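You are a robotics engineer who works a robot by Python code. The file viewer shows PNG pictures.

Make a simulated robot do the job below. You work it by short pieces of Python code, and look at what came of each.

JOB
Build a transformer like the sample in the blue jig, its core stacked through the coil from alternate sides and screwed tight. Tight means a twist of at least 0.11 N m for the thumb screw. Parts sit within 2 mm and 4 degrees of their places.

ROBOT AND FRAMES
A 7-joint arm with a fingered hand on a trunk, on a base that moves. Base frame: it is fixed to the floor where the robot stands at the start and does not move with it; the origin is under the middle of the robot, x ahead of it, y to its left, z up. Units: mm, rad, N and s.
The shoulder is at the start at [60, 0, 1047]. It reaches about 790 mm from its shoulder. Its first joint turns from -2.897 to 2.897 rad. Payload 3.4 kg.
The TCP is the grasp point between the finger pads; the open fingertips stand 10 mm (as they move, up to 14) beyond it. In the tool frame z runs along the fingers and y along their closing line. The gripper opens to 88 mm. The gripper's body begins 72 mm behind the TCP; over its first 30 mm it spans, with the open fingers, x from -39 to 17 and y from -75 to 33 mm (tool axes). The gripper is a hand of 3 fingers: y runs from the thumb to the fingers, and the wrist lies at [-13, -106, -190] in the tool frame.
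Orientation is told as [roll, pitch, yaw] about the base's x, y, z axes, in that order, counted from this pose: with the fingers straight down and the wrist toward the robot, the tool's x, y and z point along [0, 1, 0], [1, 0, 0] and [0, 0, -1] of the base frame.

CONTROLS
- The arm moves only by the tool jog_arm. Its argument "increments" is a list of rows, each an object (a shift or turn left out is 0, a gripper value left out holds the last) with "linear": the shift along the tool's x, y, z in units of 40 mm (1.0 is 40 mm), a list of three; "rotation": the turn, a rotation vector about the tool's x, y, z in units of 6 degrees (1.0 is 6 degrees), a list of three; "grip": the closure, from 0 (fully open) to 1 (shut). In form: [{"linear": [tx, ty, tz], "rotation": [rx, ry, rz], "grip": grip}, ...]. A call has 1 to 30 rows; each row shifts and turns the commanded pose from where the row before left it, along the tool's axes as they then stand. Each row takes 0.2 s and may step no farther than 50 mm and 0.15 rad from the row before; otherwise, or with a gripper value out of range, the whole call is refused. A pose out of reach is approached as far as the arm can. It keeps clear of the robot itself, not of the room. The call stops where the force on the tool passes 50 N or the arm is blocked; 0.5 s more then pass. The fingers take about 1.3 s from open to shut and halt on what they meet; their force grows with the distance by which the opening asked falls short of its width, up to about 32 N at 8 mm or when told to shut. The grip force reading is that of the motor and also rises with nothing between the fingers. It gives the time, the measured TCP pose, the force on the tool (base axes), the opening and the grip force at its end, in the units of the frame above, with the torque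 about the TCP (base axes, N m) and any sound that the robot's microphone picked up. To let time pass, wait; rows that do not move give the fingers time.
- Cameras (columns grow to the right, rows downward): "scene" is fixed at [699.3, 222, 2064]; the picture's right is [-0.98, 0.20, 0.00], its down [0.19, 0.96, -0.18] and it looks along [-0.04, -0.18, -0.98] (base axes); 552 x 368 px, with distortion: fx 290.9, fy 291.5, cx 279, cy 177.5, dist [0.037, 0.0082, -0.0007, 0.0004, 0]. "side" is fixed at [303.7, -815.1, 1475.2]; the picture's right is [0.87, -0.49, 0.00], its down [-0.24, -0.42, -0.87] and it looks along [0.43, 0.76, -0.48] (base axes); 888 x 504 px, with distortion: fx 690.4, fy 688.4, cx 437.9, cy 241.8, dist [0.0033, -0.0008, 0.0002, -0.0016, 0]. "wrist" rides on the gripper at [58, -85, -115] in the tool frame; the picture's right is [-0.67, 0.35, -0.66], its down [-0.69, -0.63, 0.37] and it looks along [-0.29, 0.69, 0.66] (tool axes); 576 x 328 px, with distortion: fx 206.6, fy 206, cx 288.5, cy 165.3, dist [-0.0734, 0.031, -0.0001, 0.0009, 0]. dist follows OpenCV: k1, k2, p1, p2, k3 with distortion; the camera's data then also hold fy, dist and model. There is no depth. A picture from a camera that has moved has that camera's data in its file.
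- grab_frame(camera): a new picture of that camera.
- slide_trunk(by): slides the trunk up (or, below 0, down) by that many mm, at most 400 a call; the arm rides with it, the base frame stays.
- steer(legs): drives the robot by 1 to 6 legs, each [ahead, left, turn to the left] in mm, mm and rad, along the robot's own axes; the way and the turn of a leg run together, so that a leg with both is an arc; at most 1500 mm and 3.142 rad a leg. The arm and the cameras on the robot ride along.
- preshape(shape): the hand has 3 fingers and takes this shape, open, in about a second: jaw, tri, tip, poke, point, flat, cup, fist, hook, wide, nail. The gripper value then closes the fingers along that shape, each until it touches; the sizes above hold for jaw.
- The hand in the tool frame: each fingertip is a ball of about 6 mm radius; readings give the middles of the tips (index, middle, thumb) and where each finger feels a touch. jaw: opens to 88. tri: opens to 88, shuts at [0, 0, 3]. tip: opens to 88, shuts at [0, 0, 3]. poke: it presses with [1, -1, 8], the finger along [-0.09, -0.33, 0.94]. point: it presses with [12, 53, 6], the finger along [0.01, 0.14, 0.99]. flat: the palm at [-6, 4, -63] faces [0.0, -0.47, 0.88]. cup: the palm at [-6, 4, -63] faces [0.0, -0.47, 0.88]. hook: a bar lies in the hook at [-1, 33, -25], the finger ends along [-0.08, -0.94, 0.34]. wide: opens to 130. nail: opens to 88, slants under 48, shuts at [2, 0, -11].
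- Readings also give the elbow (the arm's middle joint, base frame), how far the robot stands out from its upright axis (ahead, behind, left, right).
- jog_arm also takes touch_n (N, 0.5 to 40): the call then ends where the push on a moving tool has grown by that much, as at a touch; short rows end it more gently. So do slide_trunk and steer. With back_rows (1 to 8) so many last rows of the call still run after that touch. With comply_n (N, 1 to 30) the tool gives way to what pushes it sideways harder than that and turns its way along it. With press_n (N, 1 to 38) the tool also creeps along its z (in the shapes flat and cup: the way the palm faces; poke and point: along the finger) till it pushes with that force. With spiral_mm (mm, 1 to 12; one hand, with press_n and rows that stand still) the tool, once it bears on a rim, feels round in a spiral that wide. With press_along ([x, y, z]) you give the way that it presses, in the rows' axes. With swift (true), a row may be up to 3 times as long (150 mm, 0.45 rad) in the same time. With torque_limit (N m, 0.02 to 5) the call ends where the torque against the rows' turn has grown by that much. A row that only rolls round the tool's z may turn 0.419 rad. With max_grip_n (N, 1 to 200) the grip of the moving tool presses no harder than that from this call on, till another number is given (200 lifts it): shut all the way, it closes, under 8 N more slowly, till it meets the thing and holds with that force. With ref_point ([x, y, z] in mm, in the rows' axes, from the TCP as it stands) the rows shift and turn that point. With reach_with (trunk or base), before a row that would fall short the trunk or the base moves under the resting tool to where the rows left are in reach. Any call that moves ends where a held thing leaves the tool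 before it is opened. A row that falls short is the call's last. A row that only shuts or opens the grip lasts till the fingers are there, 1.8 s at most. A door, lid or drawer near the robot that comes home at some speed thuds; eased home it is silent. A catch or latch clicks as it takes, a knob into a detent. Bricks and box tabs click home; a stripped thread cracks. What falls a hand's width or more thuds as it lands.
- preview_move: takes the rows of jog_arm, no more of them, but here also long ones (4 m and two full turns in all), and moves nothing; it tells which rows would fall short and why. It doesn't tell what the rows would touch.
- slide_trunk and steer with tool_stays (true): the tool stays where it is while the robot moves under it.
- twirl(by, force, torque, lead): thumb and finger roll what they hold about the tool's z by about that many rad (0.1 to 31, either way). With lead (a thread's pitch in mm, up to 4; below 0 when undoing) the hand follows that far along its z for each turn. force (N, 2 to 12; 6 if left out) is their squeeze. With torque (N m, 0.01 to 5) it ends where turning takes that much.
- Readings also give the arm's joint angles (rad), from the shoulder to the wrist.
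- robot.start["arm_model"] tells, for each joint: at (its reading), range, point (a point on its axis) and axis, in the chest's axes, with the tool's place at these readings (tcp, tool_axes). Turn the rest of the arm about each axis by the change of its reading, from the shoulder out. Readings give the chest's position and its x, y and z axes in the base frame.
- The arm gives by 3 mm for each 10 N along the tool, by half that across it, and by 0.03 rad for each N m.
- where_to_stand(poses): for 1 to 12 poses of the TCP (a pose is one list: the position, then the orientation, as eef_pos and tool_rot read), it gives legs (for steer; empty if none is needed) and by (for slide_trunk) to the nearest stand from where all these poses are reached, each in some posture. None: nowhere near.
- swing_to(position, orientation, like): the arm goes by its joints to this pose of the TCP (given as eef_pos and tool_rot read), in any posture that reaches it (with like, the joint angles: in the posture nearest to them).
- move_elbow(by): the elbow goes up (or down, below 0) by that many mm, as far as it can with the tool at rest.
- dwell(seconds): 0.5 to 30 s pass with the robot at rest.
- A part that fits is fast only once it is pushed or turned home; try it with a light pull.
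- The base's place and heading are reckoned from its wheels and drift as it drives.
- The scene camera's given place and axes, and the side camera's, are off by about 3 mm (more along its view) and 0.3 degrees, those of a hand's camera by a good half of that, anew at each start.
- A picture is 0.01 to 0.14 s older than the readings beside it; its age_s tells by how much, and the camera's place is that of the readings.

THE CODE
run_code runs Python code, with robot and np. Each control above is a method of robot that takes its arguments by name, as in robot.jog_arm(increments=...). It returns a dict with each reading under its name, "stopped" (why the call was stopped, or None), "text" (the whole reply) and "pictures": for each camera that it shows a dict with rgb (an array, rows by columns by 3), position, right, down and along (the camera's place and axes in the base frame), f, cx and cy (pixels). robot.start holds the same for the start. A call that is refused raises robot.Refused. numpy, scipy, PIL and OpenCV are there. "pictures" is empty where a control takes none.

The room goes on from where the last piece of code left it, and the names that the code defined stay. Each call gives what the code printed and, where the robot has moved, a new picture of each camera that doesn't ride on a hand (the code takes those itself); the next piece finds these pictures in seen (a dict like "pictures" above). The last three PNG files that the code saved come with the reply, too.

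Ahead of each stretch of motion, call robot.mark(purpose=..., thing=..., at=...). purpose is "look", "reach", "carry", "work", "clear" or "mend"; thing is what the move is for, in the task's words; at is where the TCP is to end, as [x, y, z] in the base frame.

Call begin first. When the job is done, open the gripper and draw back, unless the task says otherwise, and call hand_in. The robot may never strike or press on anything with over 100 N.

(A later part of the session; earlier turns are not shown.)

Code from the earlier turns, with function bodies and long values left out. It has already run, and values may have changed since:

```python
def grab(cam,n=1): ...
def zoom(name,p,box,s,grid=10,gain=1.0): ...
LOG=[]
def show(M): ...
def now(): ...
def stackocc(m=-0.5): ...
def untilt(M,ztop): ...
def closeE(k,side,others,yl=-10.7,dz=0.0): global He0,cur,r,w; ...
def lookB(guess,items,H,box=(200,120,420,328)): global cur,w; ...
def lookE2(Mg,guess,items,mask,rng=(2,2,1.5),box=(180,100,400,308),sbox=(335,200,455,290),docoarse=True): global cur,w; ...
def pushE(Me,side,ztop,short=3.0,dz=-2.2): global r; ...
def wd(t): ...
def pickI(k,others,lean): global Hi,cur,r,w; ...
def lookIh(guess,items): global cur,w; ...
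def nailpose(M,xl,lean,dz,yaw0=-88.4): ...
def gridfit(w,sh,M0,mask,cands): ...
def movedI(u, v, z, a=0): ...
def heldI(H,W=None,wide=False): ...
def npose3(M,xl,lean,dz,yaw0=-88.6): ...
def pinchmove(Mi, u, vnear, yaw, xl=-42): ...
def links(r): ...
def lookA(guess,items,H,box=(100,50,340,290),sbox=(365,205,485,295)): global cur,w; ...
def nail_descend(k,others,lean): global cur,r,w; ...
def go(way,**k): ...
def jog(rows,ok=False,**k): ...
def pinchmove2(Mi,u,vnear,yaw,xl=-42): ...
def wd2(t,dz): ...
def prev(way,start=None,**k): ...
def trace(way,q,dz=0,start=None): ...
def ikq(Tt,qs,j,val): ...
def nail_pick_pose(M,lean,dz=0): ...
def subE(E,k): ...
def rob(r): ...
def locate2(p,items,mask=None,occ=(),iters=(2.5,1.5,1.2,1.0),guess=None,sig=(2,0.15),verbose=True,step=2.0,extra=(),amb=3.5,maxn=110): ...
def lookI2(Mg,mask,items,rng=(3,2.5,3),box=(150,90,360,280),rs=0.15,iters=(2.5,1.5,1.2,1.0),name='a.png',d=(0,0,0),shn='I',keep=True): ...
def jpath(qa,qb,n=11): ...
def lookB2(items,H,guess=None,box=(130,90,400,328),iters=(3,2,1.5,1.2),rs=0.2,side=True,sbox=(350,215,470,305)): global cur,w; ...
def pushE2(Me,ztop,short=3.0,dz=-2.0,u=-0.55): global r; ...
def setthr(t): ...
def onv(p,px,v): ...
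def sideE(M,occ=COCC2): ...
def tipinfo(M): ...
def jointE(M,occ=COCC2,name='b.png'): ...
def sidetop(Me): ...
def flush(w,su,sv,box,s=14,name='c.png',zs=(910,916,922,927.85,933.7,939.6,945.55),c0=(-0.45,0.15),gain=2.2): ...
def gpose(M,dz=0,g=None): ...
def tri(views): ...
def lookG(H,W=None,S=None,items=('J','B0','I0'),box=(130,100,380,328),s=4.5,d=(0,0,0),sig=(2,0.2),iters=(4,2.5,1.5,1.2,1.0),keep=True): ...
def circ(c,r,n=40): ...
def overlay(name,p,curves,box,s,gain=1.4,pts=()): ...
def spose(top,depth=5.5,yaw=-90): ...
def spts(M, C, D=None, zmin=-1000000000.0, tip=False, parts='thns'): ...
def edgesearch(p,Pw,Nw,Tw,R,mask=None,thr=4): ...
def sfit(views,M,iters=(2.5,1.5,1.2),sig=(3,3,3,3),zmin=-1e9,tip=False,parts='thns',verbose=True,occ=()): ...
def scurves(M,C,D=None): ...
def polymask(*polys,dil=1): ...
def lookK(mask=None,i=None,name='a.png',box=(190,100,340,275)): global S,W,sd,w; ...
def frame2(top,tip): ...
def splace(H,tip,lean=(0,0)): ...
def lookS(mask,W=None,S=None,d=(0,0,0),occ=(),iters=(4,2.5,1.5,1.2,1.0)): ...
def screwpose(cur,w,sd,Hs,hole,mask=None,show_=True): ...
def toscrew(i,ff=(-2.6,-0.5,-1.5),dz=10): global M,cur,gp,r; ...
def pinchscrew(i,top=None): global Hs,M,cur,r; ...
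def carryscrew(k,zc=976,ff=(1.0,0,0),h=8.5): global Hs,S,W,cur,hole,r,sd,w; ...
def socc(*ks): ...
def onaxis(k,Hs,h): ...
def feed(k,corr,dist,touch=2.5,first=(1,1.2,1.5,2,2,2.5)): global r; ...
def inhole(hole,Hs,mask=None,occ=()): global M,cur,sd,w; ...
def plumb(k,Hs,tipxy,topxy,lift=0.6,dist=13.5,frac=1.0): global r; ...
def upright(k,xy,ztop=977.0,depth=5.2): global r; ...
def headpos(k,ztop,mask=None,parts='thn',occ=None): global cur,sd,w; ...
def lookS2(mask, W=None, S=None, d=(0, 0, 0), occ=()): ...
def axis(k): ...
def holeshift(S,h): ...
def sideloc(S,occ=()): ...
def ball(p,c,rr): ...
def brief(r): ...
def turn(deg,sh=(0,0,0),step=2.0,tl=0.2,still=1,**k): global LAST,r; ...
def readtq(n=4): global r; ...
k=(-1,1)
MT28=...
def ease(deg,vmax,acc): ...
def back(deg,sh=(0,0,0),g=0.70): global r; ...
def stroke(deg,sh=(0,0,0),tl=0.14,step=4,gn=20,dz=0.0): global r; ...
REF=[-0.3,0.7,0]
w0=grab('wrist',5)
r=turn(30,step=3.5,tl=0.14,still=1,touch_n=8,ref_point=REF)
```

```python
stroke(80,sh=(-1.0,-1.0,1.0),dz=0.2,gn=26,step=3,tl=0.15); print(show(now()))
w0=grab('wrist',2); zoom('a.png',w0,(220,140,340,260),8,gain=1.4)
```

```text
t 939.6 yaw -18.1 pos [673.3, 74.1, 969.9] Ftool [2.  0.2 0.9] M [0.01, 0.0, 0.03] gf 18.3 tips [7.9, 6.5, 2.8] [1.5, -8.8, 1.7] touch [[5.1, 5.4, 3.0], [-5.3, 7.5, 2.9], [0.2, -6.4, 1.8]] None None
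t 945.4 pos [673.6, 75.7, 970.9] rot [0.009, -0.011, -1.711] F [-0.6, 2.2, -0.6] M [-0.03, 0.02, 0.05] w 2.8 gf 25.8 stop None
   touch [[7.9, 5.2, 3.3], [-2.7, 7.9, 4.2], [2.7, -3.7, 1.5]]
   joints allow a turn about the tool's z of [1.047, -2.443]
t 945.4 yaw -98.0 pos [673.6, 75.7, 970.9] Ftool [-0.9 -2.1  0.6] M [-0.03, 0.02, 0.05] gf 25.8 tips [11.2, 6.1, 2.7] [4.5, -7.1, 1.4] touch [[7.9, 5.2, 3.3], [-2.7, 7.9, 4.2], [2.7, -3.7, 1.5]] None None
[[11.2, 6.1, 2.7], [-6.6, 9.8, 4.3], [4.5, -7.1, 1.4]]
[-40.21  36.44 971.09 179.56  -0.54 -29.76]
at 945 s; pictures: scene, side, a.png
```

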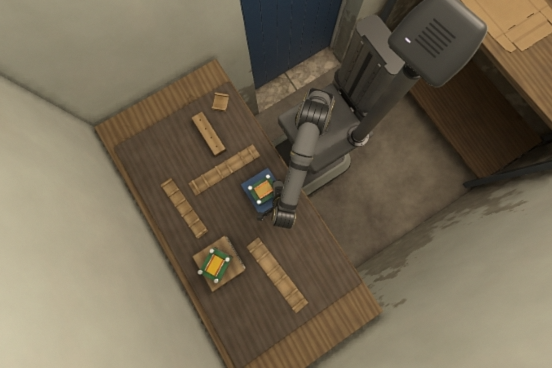

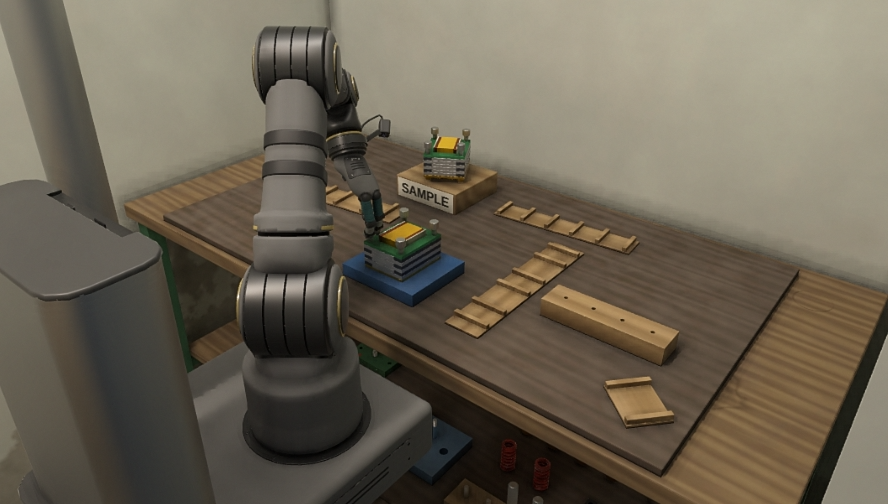

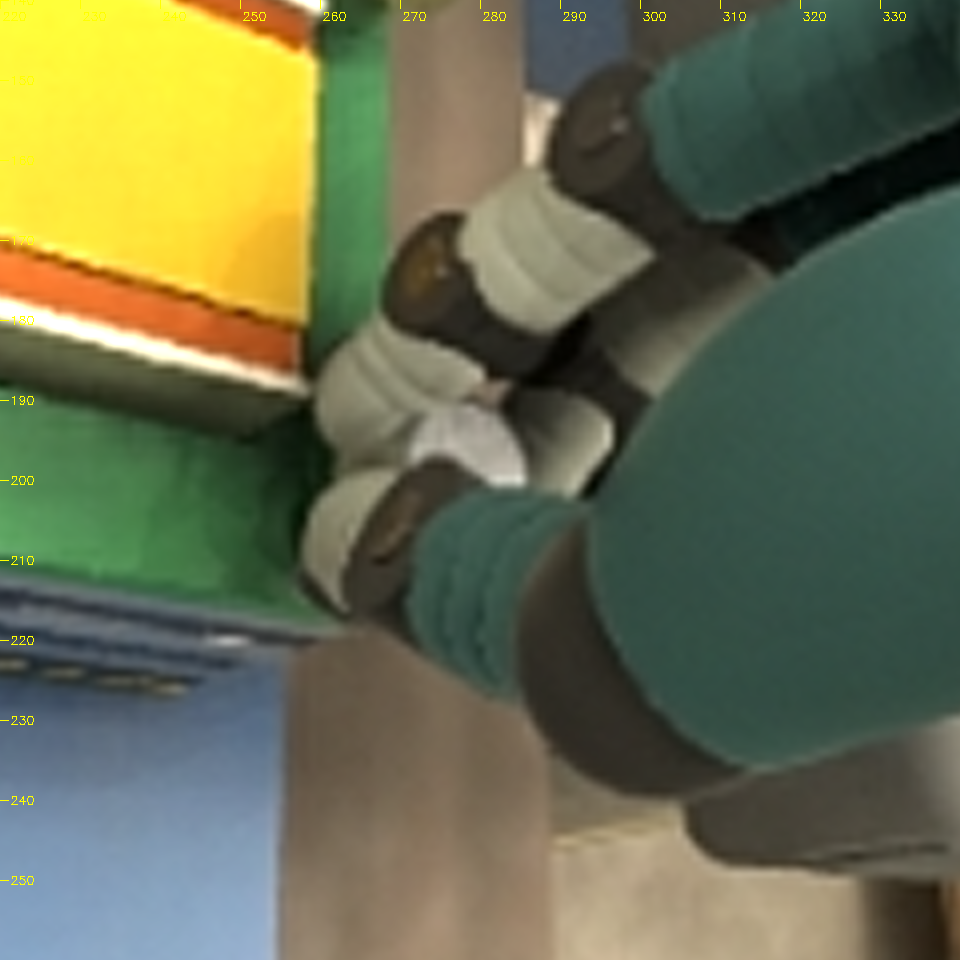

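```python
for L in LOG[-62:]:
    if 'wrist_torque' in L: print(L['time_s'],round(np.degrees(L['tool_rot'][2]),1),L['eef_pos'],'Mz',L['wrist_torque'][2],'F',L['ft_force'],'gf',L['finger_force'],L['shape'],str(L['stopped'])[:40])
```

```text
530.7 -68.6 [725.2, 56.6, 992.3] Mz -0.01 F [-0.3, 0.8, 0.5] gf 0.1 jaw None
531.6 -68.6 [725.2, 56.6, 992.2] Mz 0.0 F [0.5, 0.9, 0.6] gf 0.0 tip None
534.7 -68.1 [883.7, -162.4, 975.1] Mz 0.04 F [-0.1, 0.0, 0.3] gf 0.1 tip None
536.1 -68.6 [880.7, -163.5, 953.7] Mz 0.0 F [0.7, 0.6, 0.9] gf 0.0 tip None
538.1 -68.6 [880.9, -163.5, 953.8] Mz 0.03 F [-0.1, -0.9, 0.6] gf 8.5 tip None
539.9 -68.6 [881.8, -162.9, 996.0] Mz 0.0 F [-0.1, -0.2, -0.2] gf 8.0 tip None
543.8 -68.4 [674.2, 71.3, 1020.9] Mz -0.03 F [-0.5, 0.9, 0.6] gf 8.0 tip None
545.3 -68.2 [675.6, 72.9, 1018.7] Mz 0.0 F [-0.8, -0.2, -0.6] gf 8.0 tip None
548.0 -68.2 [677.0, 72.0, 1007.4] Mz -0.02 F [-0.5, 0.2, 0.9] gf 8.1 tip stopped in row 11: the force on the tool
551.8 -68.2 [675.2, 71.0, 983.3] Mz -0.02 F [0.3, 1.6, 1.0] gf 8.4 tip stopped in row 16: the force on the tool
555.9 -68.3 [676.7, 71.6, 973.0] Mz 0.02 F [-0.5, 0.5, 2.3] gf 7.6 tip stopped in row 18: the force on the tool
558.7 -68.2 [674.9, 72.8, 972.4] Mz -0.01 F [0.1, -0.2, -1.1] gf 0.0 tip None
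599.0 -68.2 [675.4, 72.2, 971.3] Mz -0.01 F [-0.4, -0.2, 0.2] gf 0.1 tip None
603.2 -68.3 [896.1, -205.3, 964.1] Mz 0.01 F [-0.2, 1.1, -0.1] gf 0.0 tip None
604.5 -68.4 [897.5, -205.6, 953.8] Mz 0.0 F [-0.7, -0.3, -0.7] gf 0.2 tip None
606.1 -68.4 [897.5, -205.6, 953.8] Mz -0.02 F [-0.5, -0.8, -0.4] gf 8.3 tip None
610.5 -68.4 [748.5, 103.9, 1023.3] Mz -0.02 F [-0.6, -0.3, -1.5] gf 8.1 tip None
611.8 -68.2 [749.5, 99.7, 1020.9] Mz 0.03 F [0.1, -0.7, 0.1] gf 7.8 tip None
615.8 -68.2 [748.4, 101.4, 984.2] Mz -0.02 F [0.6, 0.0, 2.0] gf 8.0 tip stopped in row 17: the force on the tool
619.9 -68.3 [750.2, 100.9, 972.4] Mz -0.02 F [0.5, -0.4, 0.8] gf 7.9 tip stopped in row 18: the force on the tool
622.5 -68.2 [748.8, 102.1, 972.1] Mz 0.0 F [0.3, -0.5, -0.2] gf 0.1 tip None
658.9 -68.2 [749.2, 101.2, 971.8] Mz 0.03 F [0.2, -0.4, -0.6] gf 0.1 tip None
663.0 -68.2 [915.0, -246.1, 963.3] Mz 0.02 F [-0.4, -0.6, 0.1] gf 0.1 tip None
664.3 -68.1 [914.5, -247.3, 953.5] Mz 0.01 F [-0.2, -0.4, 1.1] gf 0.1 tip None
665.9 -68.1 [914.5, -247.3, 953.5] Mz 0.0 F [0.4, 0.1, 0.1] gf 3.7 tip None
666.2 -68.1 [914.5, -247.3, 953.5] Mz 0.04 F [-0.6, -1.0, 0.3] gf 3.3 tip None
666.8 -68.1 [914.5, -247.3, 953.5] Mz -0.03 F [0.9, 0.1, -0.2] gf 3.9 tip None
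671.2 -68.0 [698.1, 11.3, 1024.0] Mz 0.0 F [-0.4, 0.5, -0.3] gf 4.1 tip None
672.6 -68.6 [699.4, 11.0, 1020.6] Mz 0.0 F [-1.3, -0.2, -0.7] gf 4.6 tip None
675.1 -68.6 [698.8, 11.2, 1005.6] Mz 0.03 F [-0.2, 0.3, -1.4] gf 4.2 tip stopped in row 10: the force on the tool
677.0 -68.6 [697.2, 12.3, 1000.1] Mz 0.01 F [0.3, 0.0, 1.2] gf 4.6 tip stopped in row 7: the force on the tool 
683.3 -68.7 [698.9, 11.3, 971.1] Mz 0.01 F [0.1, 1.5, -0.1] gf 4.9 tip stopped in row 29: the force on the tool
685.8 -68.1 [699.3, 12.3, 973.2] Mz -0.03 F [-0.4, -0.3, -0.4] gf 0.0 tip None
723.8 -68.1 [698.5, 13.0, 970.7] Mz 0.03 F [0.0, -0.8, 0.5] gf 0.1 tip None
727.8 -68.8 [930.3, -288.1, 966.4] Mz -0.03 F [-0.6, -0.8, 0.5] gf 0.1 tip None
729.5 -68.3 [929.2, -289.1, 952.9] Mz 0.02 F [-0.2, -0.1, -0.9] gf 0.1 tip None
731.3 -68.3 [929.2, -289.1, 952.9] Mz 0.0 F [0.1, -0.5, 0.2] gf 3.6 tip None
736.1 -68.3 [773.4, 42.3, 1025.4] Mz 0.0 F [0.1, 0.6, 0.1] gf 3.9 tip None
737.2 -68.3 [771.8, 40.4, 1019.2] Mz -0.01 F [-0.4, -0.3, -0.3] gf 3.6 tip None
742.2 -68.3 [771.2, 41.8, 971.0] Mz -0.04 F [1.3, 2.0, 0.0] gf 6.1 tip stopped in row 23: the force on the tool
744.2 -68.3 [772.2, 41.5, 973.6] Mz 0.01 F [-0.1, -1.3, -0.3] gf 0.1 tip None
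814.1 -108.9 [773.5, 41.7, 969.9] Mz -0.02 F [-0.9, 0.2, -1.1] gf 0.1 tip the twist at the wrist rose to the torqu
816.4 -53.4 [773.7, 43.5, 971.6] Mz 0.0 F [0.2, -0.4, 0.5] gf 0.1 tip None
882.1 -51.5 [769.7, 38.9, 970.9] Mz -0.02 F [-0.3, 0.3, 1.1] gf 0.0 tip None
883.5 -50.5 [772.8, 44.6, 972.6] Mz -0.02 F [0.0, 0.2, 0.8] gf 0.1 tip None
885.7 -50.5 [773.4, 44.1, 971.0] Mz 0.01 F [2.7, 3.4, 0.3] gf 32.2 tip None
887.0 -57.9 [773.9, 44.4, 970.9] Mz 0.06 F [6.3, 3.8, -0.6] gf 31.9 tip None
888.1 -65.7 [775.4, 45.2, 970.2] Mz 0.05 F [6.6, 2.1, 0.8] gf 32.1 tip None
889.3 -73.8 [775.9, 45.2, 970.7] Mz 0.11 F [7.0, 0.8, -0.1] gf 32.2 tip None
890.5 -81.9 [775.7, 44.0, 971.2] Mz 0.15 F [13.3, 1.8, -0.3] gf 31.4 tip None
896.1 -23.2 [672.8, 75.8, 995.0] Mz -0.01 F [0.0, 0.2, -0.4] gf 0.1 tip None
897.0 -23.3 [672.9, 75.8, 995.0] Mz -0.02 F [0.1, -0.2, 0.1] gf 0.0 tri None
905.5 -23.2 [673.3, 74.7, 971.6] Mz 0.02 F [0.5, -0.1, 0.5] gf 0.1 tri None
907.5 -23.2 [674.0, 75.5, 972.1] Mz 0.01 F [-1.6, 1.0, -0.6] gf 20.3 tri None
911.3 -83.3 [676.2, 73.9, 970.6] Mz 0.0 F [1.4, 1.9, -0.2] gf 19.8 tri None
914.7 -3.4 [675.1, 74.0, 971.0] Mz 0.01 F [-0.6, -0.5, -0.6] gf 0.2 tri None
921.4 -103.1 [676.8, 74.5, 970.4] Mz 0.04 F [5.7, 1.6, 0.1] gf 20.2 tri None
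926.0 -8.3 [672.6, 73.6, 972.0] Mz -0.02 F [0.2, -0.2, -0.1] gf 0.0 tri None
932.0 -73.3 [675.9, 74.4, 972.6] Mz 0.01 F [1.4, 2.3, -0.4] gf 19.7 tri stopped in row 18: the force on the tool
934.2 -102.9 [675.1, 74.5, 971.7] Mz 0.05 F [2.8, -1.5, 0.1] gf 19.5 tri None
937.8 -18.4 [675.2, 75.3, 972.6] Mz 0.01 F [0.1, -0.1, 0.5] gf 0.0 tri None
945.4 -98.0 [673.6, 75.7, 970.9] Mz 0.05 F [-0.6, 2.2, -0.6] gf 25.8 tri None
at 945 s; pictures: none, as the robot has not moved
```

```python
back(85); print(show(now()))
M=headpos(k,974.5,MT28,parts='th')
```

```text
t 949.0 pos [673.5, 73.6, 970.9] rot [-0.006, -0.01, -0.231] F [-0.1, 0.0, -0.2] M [-0.03, -0.02, 0.04] w 26.5 gf 0.1 stop None
   joints allow a turn about the tool's z of [2.443, -1.047]
[-41.07  33.74 972.54 179.51   0.31  54.98]
locate2 [(117, 0.14), (56, 0.65)] bias [0.02 0.  ] dpos [ 0.43 -0.96 -0.21] drot [0.09 0.02 0.03]
tcp [-40.64  32.99 972.16  -0.25  -0.42 -34.99]
 sfit {'h': (10, 0.04), 't': (14, 0.03)} sfit {'h': (13, -0.01), 't': (17, -0.3)} sd [0.1  0.15 0.2  0.51 0.47]
head [-40.12  32.51 974.46   0.12  -0.05   0.  ] in tool [-0.11  0.72 -2.29]
at 949 s; pictures: scene, side, a.png, b.png
```

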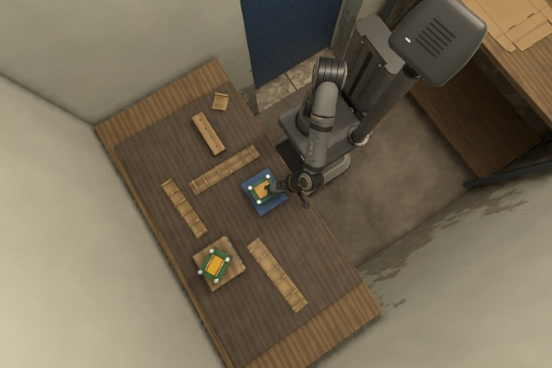

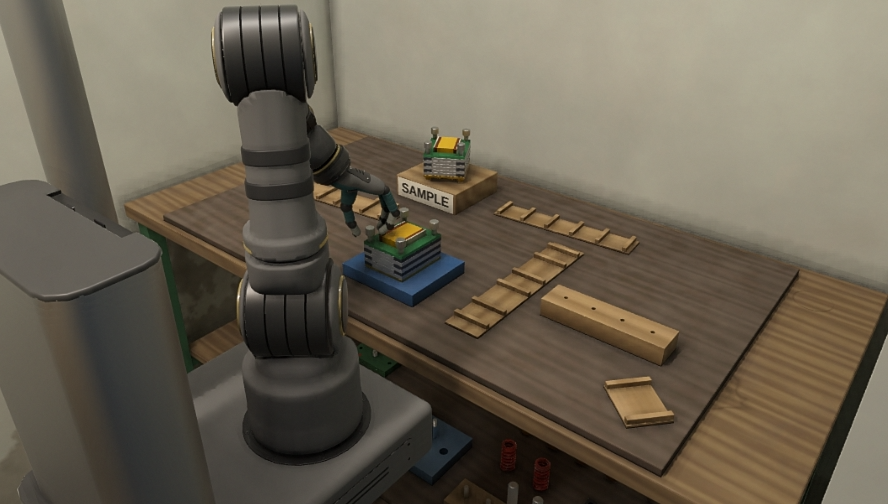

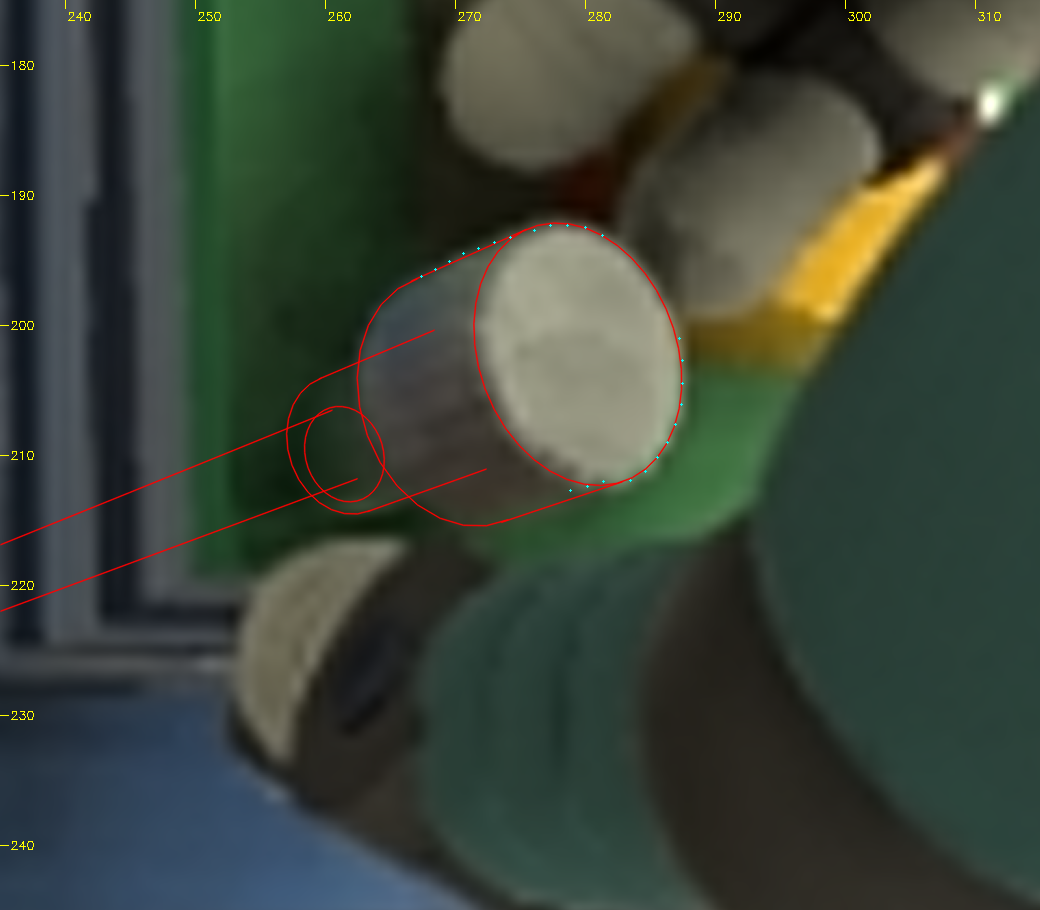

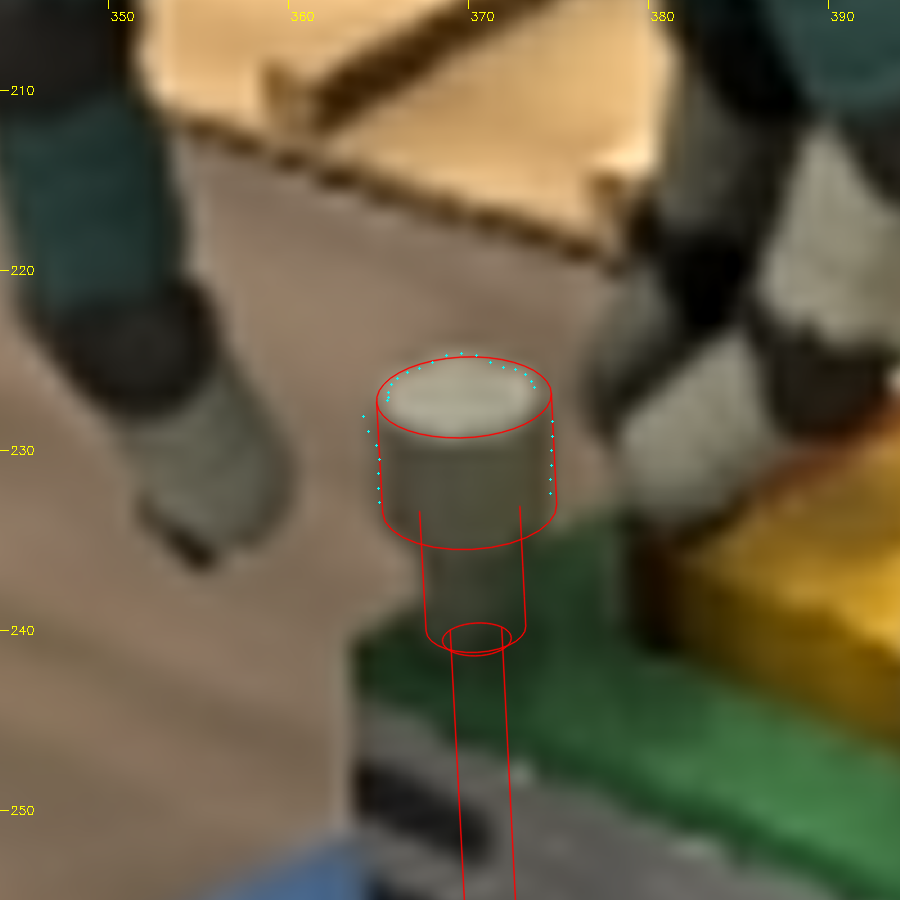

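```python
REF=[-0.6,0.8,0]
stroke(80,sh=(0.3,0,0),dz=0.1,gn=26,step=3,tl=0.15); print(show(now()))
w0=grab('wrist',2); zoom('a.png',w0,(220,140,340,260),8,gain=1.4)
```

```text
t 950.6 yaw -13.2 pos [672.3, 74.2, 970.7] Ftool [-1.9 -2.1 -1.1] M [-0.04, -0.07, -0.02] gf 26.0 tips [7.4, 8.9, 2.3] [1.4, -7.6, 1.3] touch [[5.0, 6.4, 2.3], [-3.9, 9.0, 6.5], [0.5, -5.0, 1.3]] None None
t 956.3 pos [669.9, 73.8, 970.9] rot [-0.003, -0.015, -1.192] F [-10.1, -3.1, 0.1] M [-0.03, 0.04, -0.01] w 8.3 gf 26.5 stop stopped in row 20: the force on the tool changed by as much as was asked; the commanded pose now lies on the row's line, as far along as the tool got
   touch [[4.4, 9.4, 3.7], [-3.8, 4.1, 4.9], [4.4, -4.6, 1.2]]
   joints allow a turn about the tool's z of [1.396, -1.92]
   stopped in row 20 the force on the tool changed by as much as was asked; the commanded pose now lies on the row's line, as far along as the tool got
t 956.3 yaw -68.3 pos [669.9, 73.8, 970.9] Ftool [-10.5  -0.9  -0.1] M [-0.03, 0.04, -0.01] gf 26.5 tips [5.1, 12.2, 4.0] [4.2, -8.7, 1.2] touch [[4.4, 9.4, 3.7], [-3.8, 4.1, 4.9], [4.4, -4.6, 1.2]] stopped in row 20: the force on the tool changed by as much as was asked; the commanded pose now lies on the row's line, as far along as the tool got None
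[[5.1, 12.2, 4.0], [-7.3, 5.4, 1.1], [4.2, -8.7, 1.2]]
[-43.52  33.93 972.55 179.31   0.3    0.03]
at 956 s; pictures: scene, side, a.png
```

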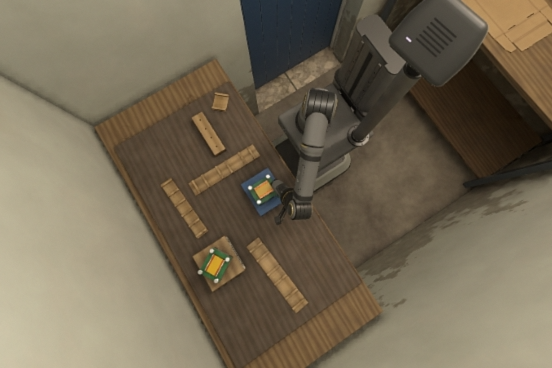

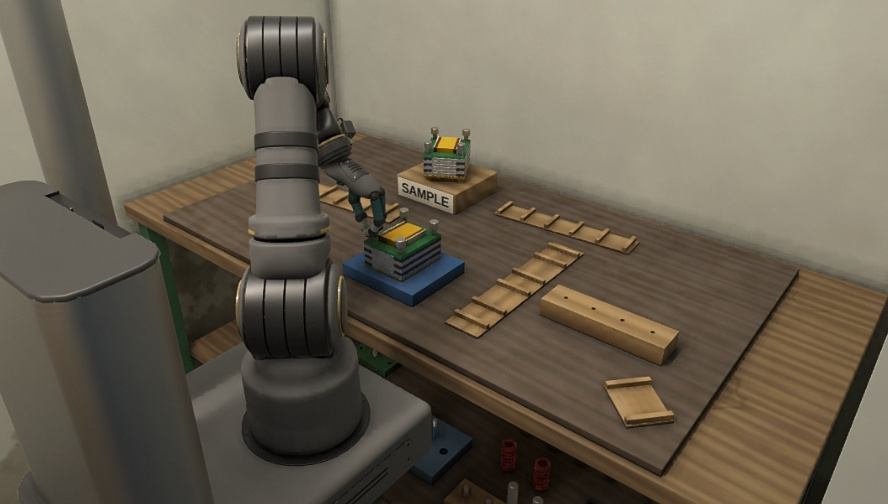

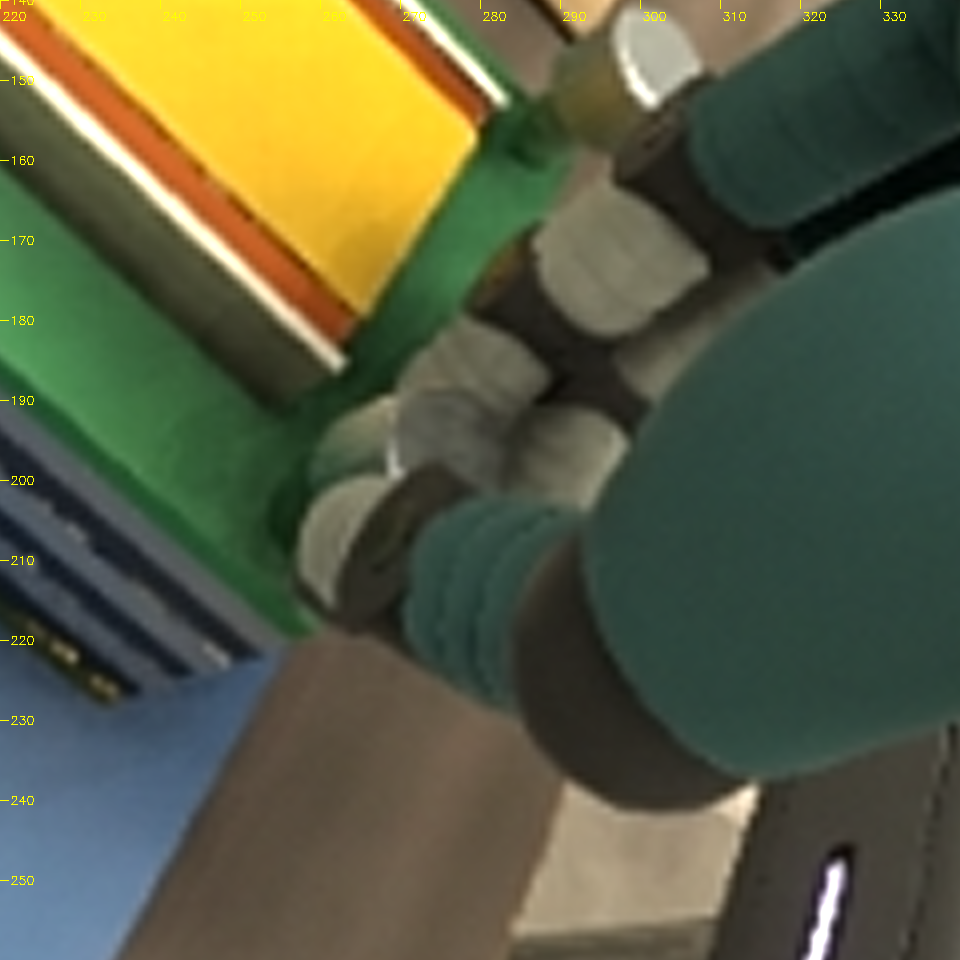

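```python
back(60); print(show(now()))
M=headpos(k,974.4,MT28,parts='th')
```

```text
t 960.4 pos [673.7, 75.5, 970.5] rot [-0.008, -0.009, -0.146] F [0.0, 0.1, -0.3] M [-0.04, 0.01, 0.03] w 27.0 gf 0.0 stop None
   joints allow a turn about the tool's z of [2.443, -0.873]
[-39.99  34.2  971.52 179.59   0.39  59.83]
locate2 [(115, 0.12), (47, 0.58)] bias [0. 0.] dpos [ 0.16 -0.27  0.77] drot [0.06 0.04 0.02]
tcp [-39.87  34.06 972.16  -0.36  -0.34 -30.14]
 sfit {'h': (7, 0.19), 't': (14, 0.09)} sfit {'h': (13, -0.23), 't': (19, -0.29)} sd [0.11 0.16 0.2  0.56 0.48]
head [-40.07  32.35 974.32   0.23  -0.04  -0.  ] in tool [-1.6   0.7  -2.14]
at 960 s; pictures: scene, side, a.png, b.png
```

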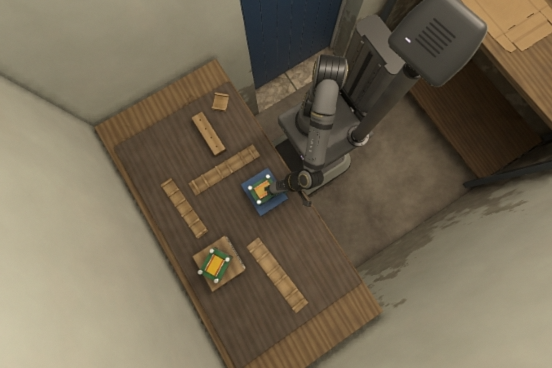

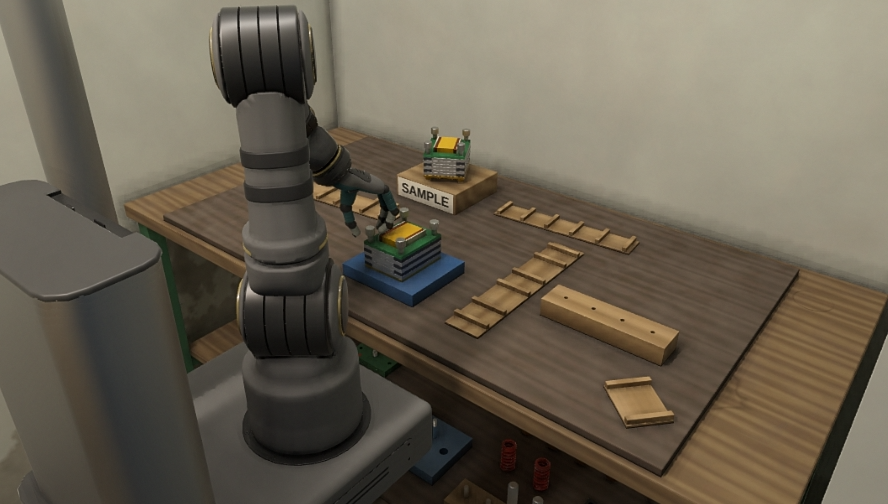

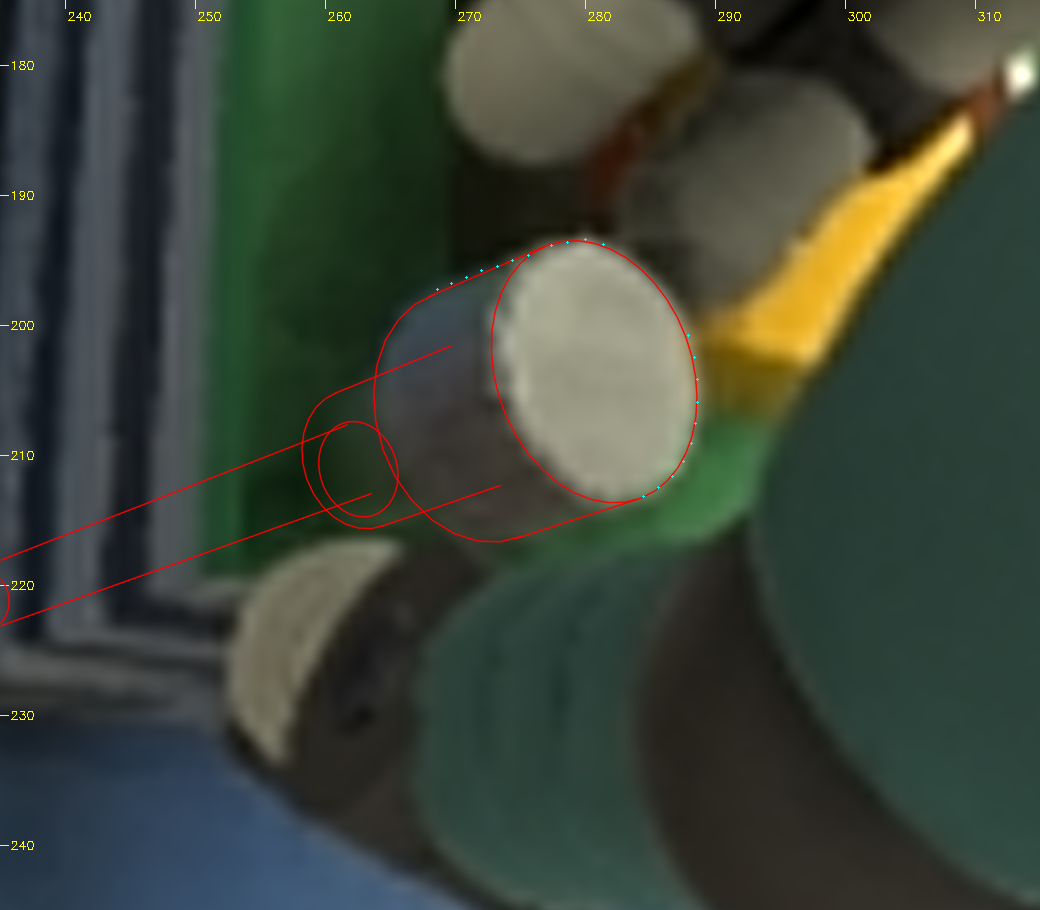

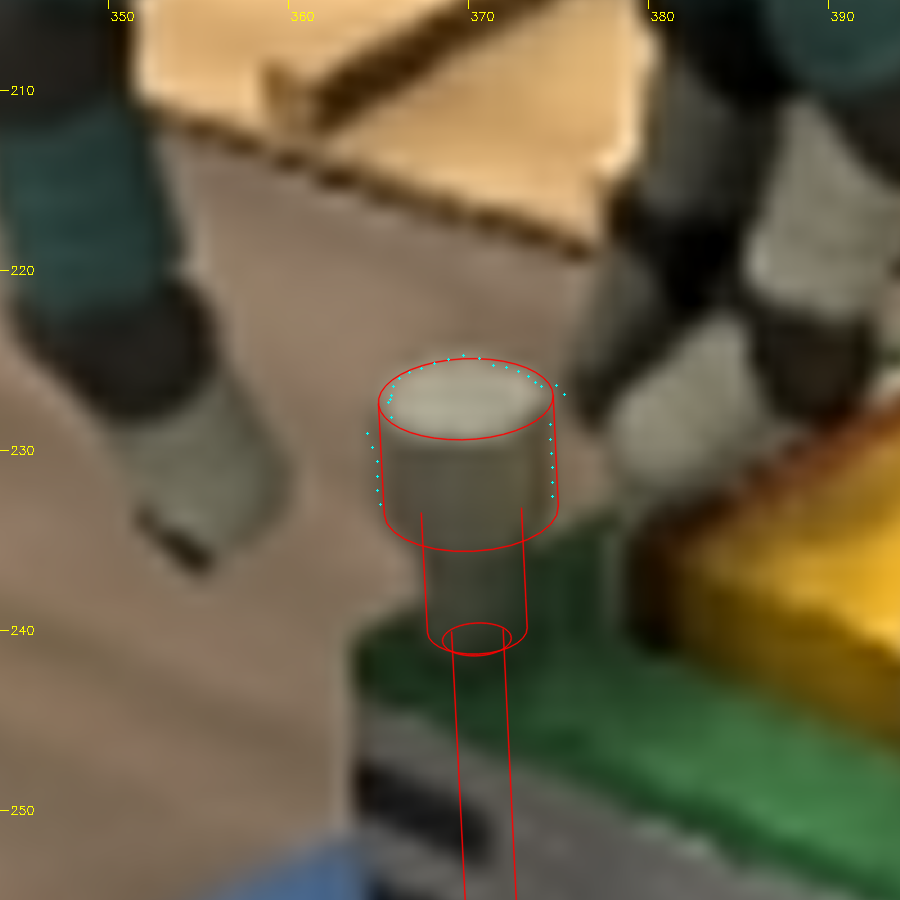

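```python
REF=[-0.6,0.8,0]
stroke(96,sh=(-1.0,0,0),dz=0.2,gn=15,step=4,tl=0.09); print(show(now()))
w0=grab('wrist',2); zoom('a.png',w0,(220,140,340,260),8,gain=1.4)
```

```text
t 962.1 yaw -8.5 pos [672.7, 74.1, 971.5] Ftool [ 0.3 -3.4  0.5] M [0.0, 0.01, 0.02] gf 15.2 tips [5.9, 10.2, 2.2] [1.4, -9.2, 1.7] touch [[2.8, 7.5, 2.1], [-4.8, 8.0, 2.5], [-0.5, -4.9, 0.9]] None None
t 966.3 pos [675.6, 74.5, 972.1] rot [0.0, -0.015, -0.954] F [0.8, 2.4, -0.1] M [0.0, 0.01, 0.08] w 11.4 gf 14.8 stop stopped in row 13: the torque grew by the amount asked; the commanded pose is now the measured one
   touch [[4.1, 7.0, 1.6], [-5.9, 7.9, 2.8], [-0.1, -4.9, 1.0]]
   joints allow a turn about the tool's z of [1.745, -1.745]
   stopped in row 13 the torque grew by the amount asked; the commanded pose is now the measured one
t 966.3 yaw -54.7 pos [675.6, 74.5, 972.1] Ftool [ 2.  -1.5  0.1] M [0.0, 0.01, 0.08] gf 14.8 tips [7.6, 7.4, 2.7] [1.4, -9.2, 1.7] touch [[4.1, 7.0, 1.6], [-5.9, 7.9, 2.8], [-0.1, -4.9, 1.0]] stopped in row 13: the torque grew by the amount asked; the commanded pose is now the measured one None
[[7.6, 7.4, 2.7], [-7.8, 11.2, 2.4], [1.4, -9.2, 1.7]]
[-37.98  33.92 973.94 179.26  -0.11  13.62]
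at 966 s; pictures: scene, side, a.png
```

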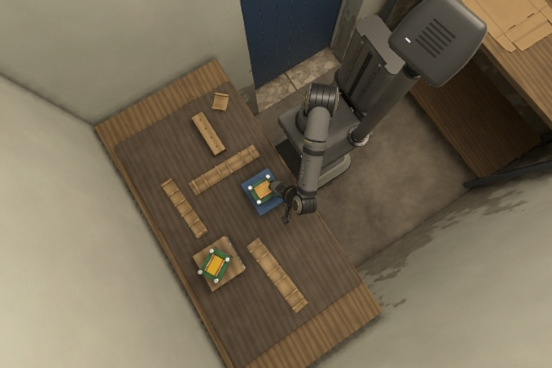

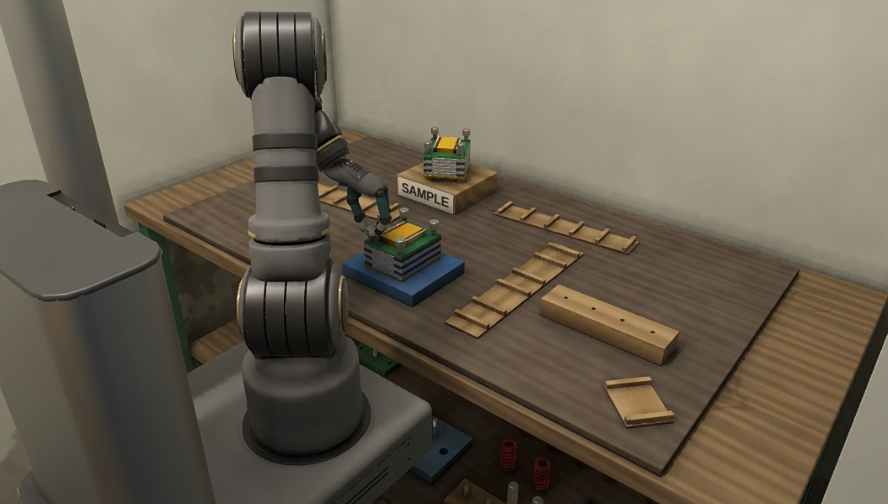

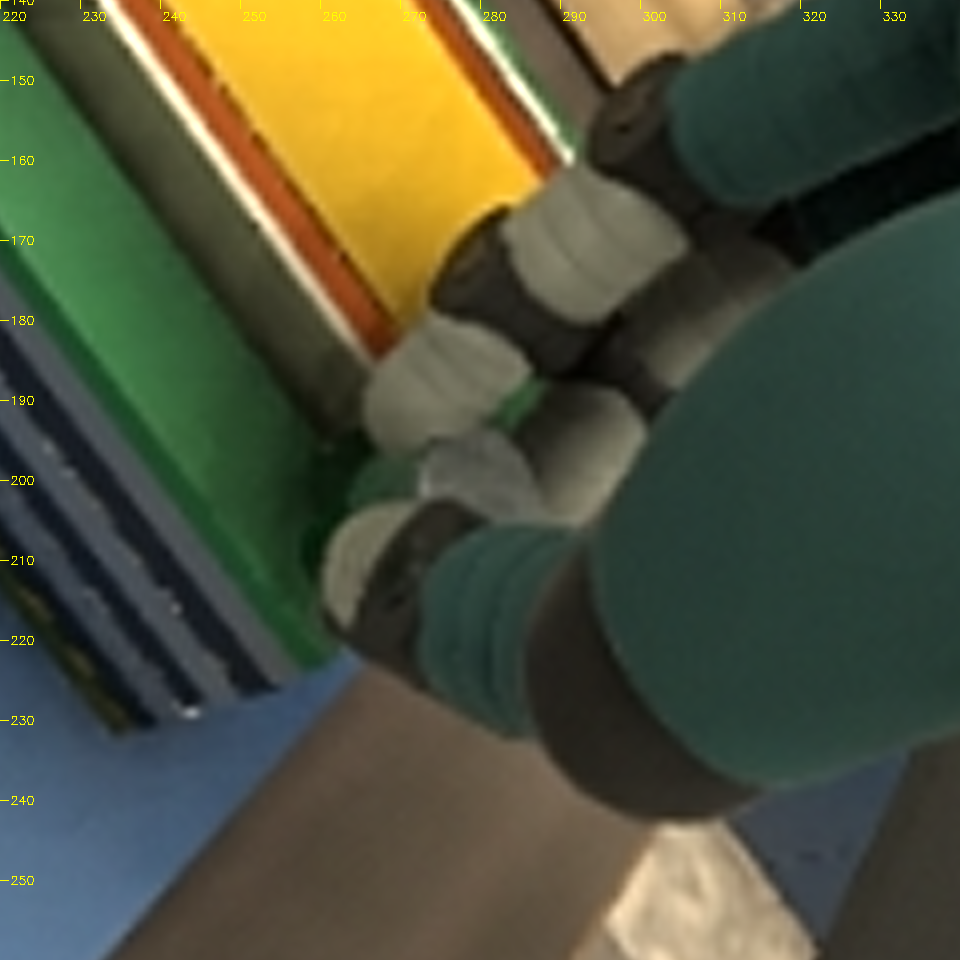

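```python
r=turn(45,step=2.5,tl=0.085,still=0,touch_n=8,ref_point=REF,max_grip_n=24); print(r['fingertips']); readtq(3); print(r['fingertips']); print(show(now()))
```

```text
t 969.7 yaw -84.8 pos [669.9, 77.6, 972.2] Ftool [-12.4  -0.4  -1.1] M [-0.08, 0.09, 0.0] gf 23.7 tips [9.3, 12.9, 4.6] [2.8, -5.9, 0.4] touch [[7.9, 10.8, 5.0], [-3.1, 5.6, 5.6], [3.8, -2.9, 2.0]] stopped in row 14: the force on the tool changed by as much as was asked; the commanded pose now lies on the row's line, as far along as the tool got None
[[9.3, 12.9, 4.6], [-6.5, 5.6, 2.2], [2.8, -5.9, 0.4]]
t 970.8 yaw -84.8 pos [669.9, 77.7, 972.2] Ftool [-11.7  -1.2  -0.7] M [-0.08, 0.1, 0.02] gf 23.9 tips [11.2, 11.4, 3.9] [3.4, -6.7, 1.7] touch [[8.7, 10.1, 4.4], [-2.8, 6.1, 6.2], [4.6, -3.1, 2.0]] None None
Mz [-0.04, 0.01, 0.02] -0.003
[[11.2, 11.4, 3.9], [-7.2, 6.2, 2.0], [3.4, -6.7, 1.7]]
[-41.59  36.76 973.87 179.46   0.01 -16.59]
at 971 s; pictures: scene, side
```

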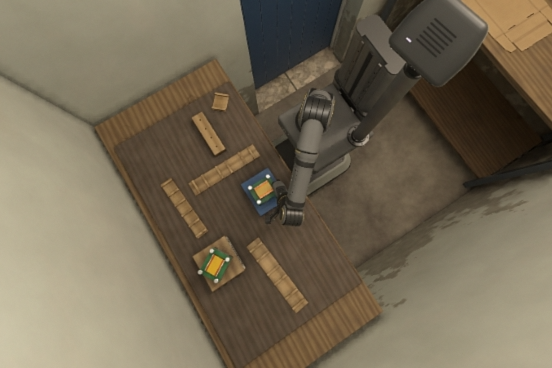

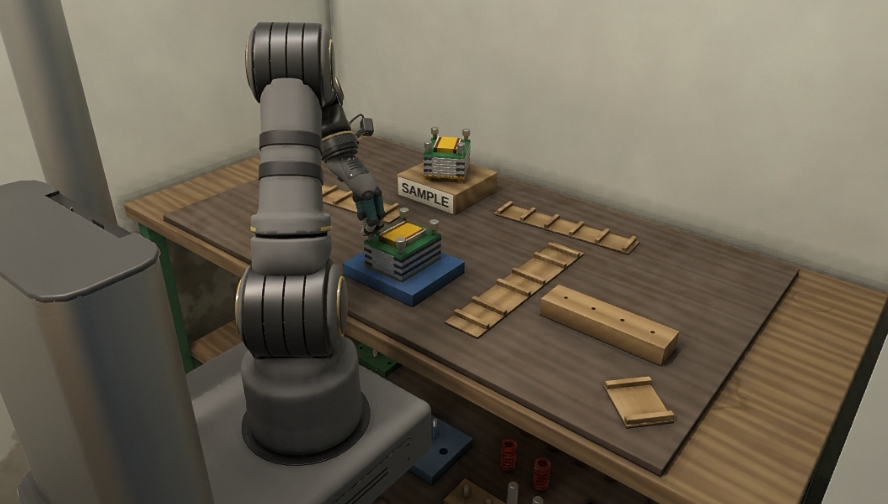

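```python
back(70); print(show(now()))
M=headpos(k,974.2,MT28,parts='th')
```

```text
t 975.6 pos [673.6, 76.2, 972.3] rot [-0.004, -0.012, -0.255] F [-0.2, 0.7, 1.0] M [0.02, 0.03, -0.01] w 26.3 gf 0.0 stop None
   joints allow a turn about the tool's z of [2.443, -1.047]
[-39.8   36.06 973.32 179.42   0.29  53.42]
locate2 [(122, 0.12), (38, 0.76)] bias [0.01 0.  ] dpos [ 0.13 -0.24 -0.01] drot [ 0.06 -0.    0.03]
tcp [-39.62  35.96 973.21  -0.25  -0.55 -36.55]
 sfit {'h': (7, 0.16), 't': (14, -0.01)} sfit {'h': (13, 0.07), 't': (17, -0.1)} sd [0.11 0.16 0.2  0.51 0.51]
head [-39.96  32.58 973.92   0.13  -0.18  -0.  ] in tool [-2.92  1.74 -0.69]
at 976 s; pictures: scene, side, a.png, b.png
```

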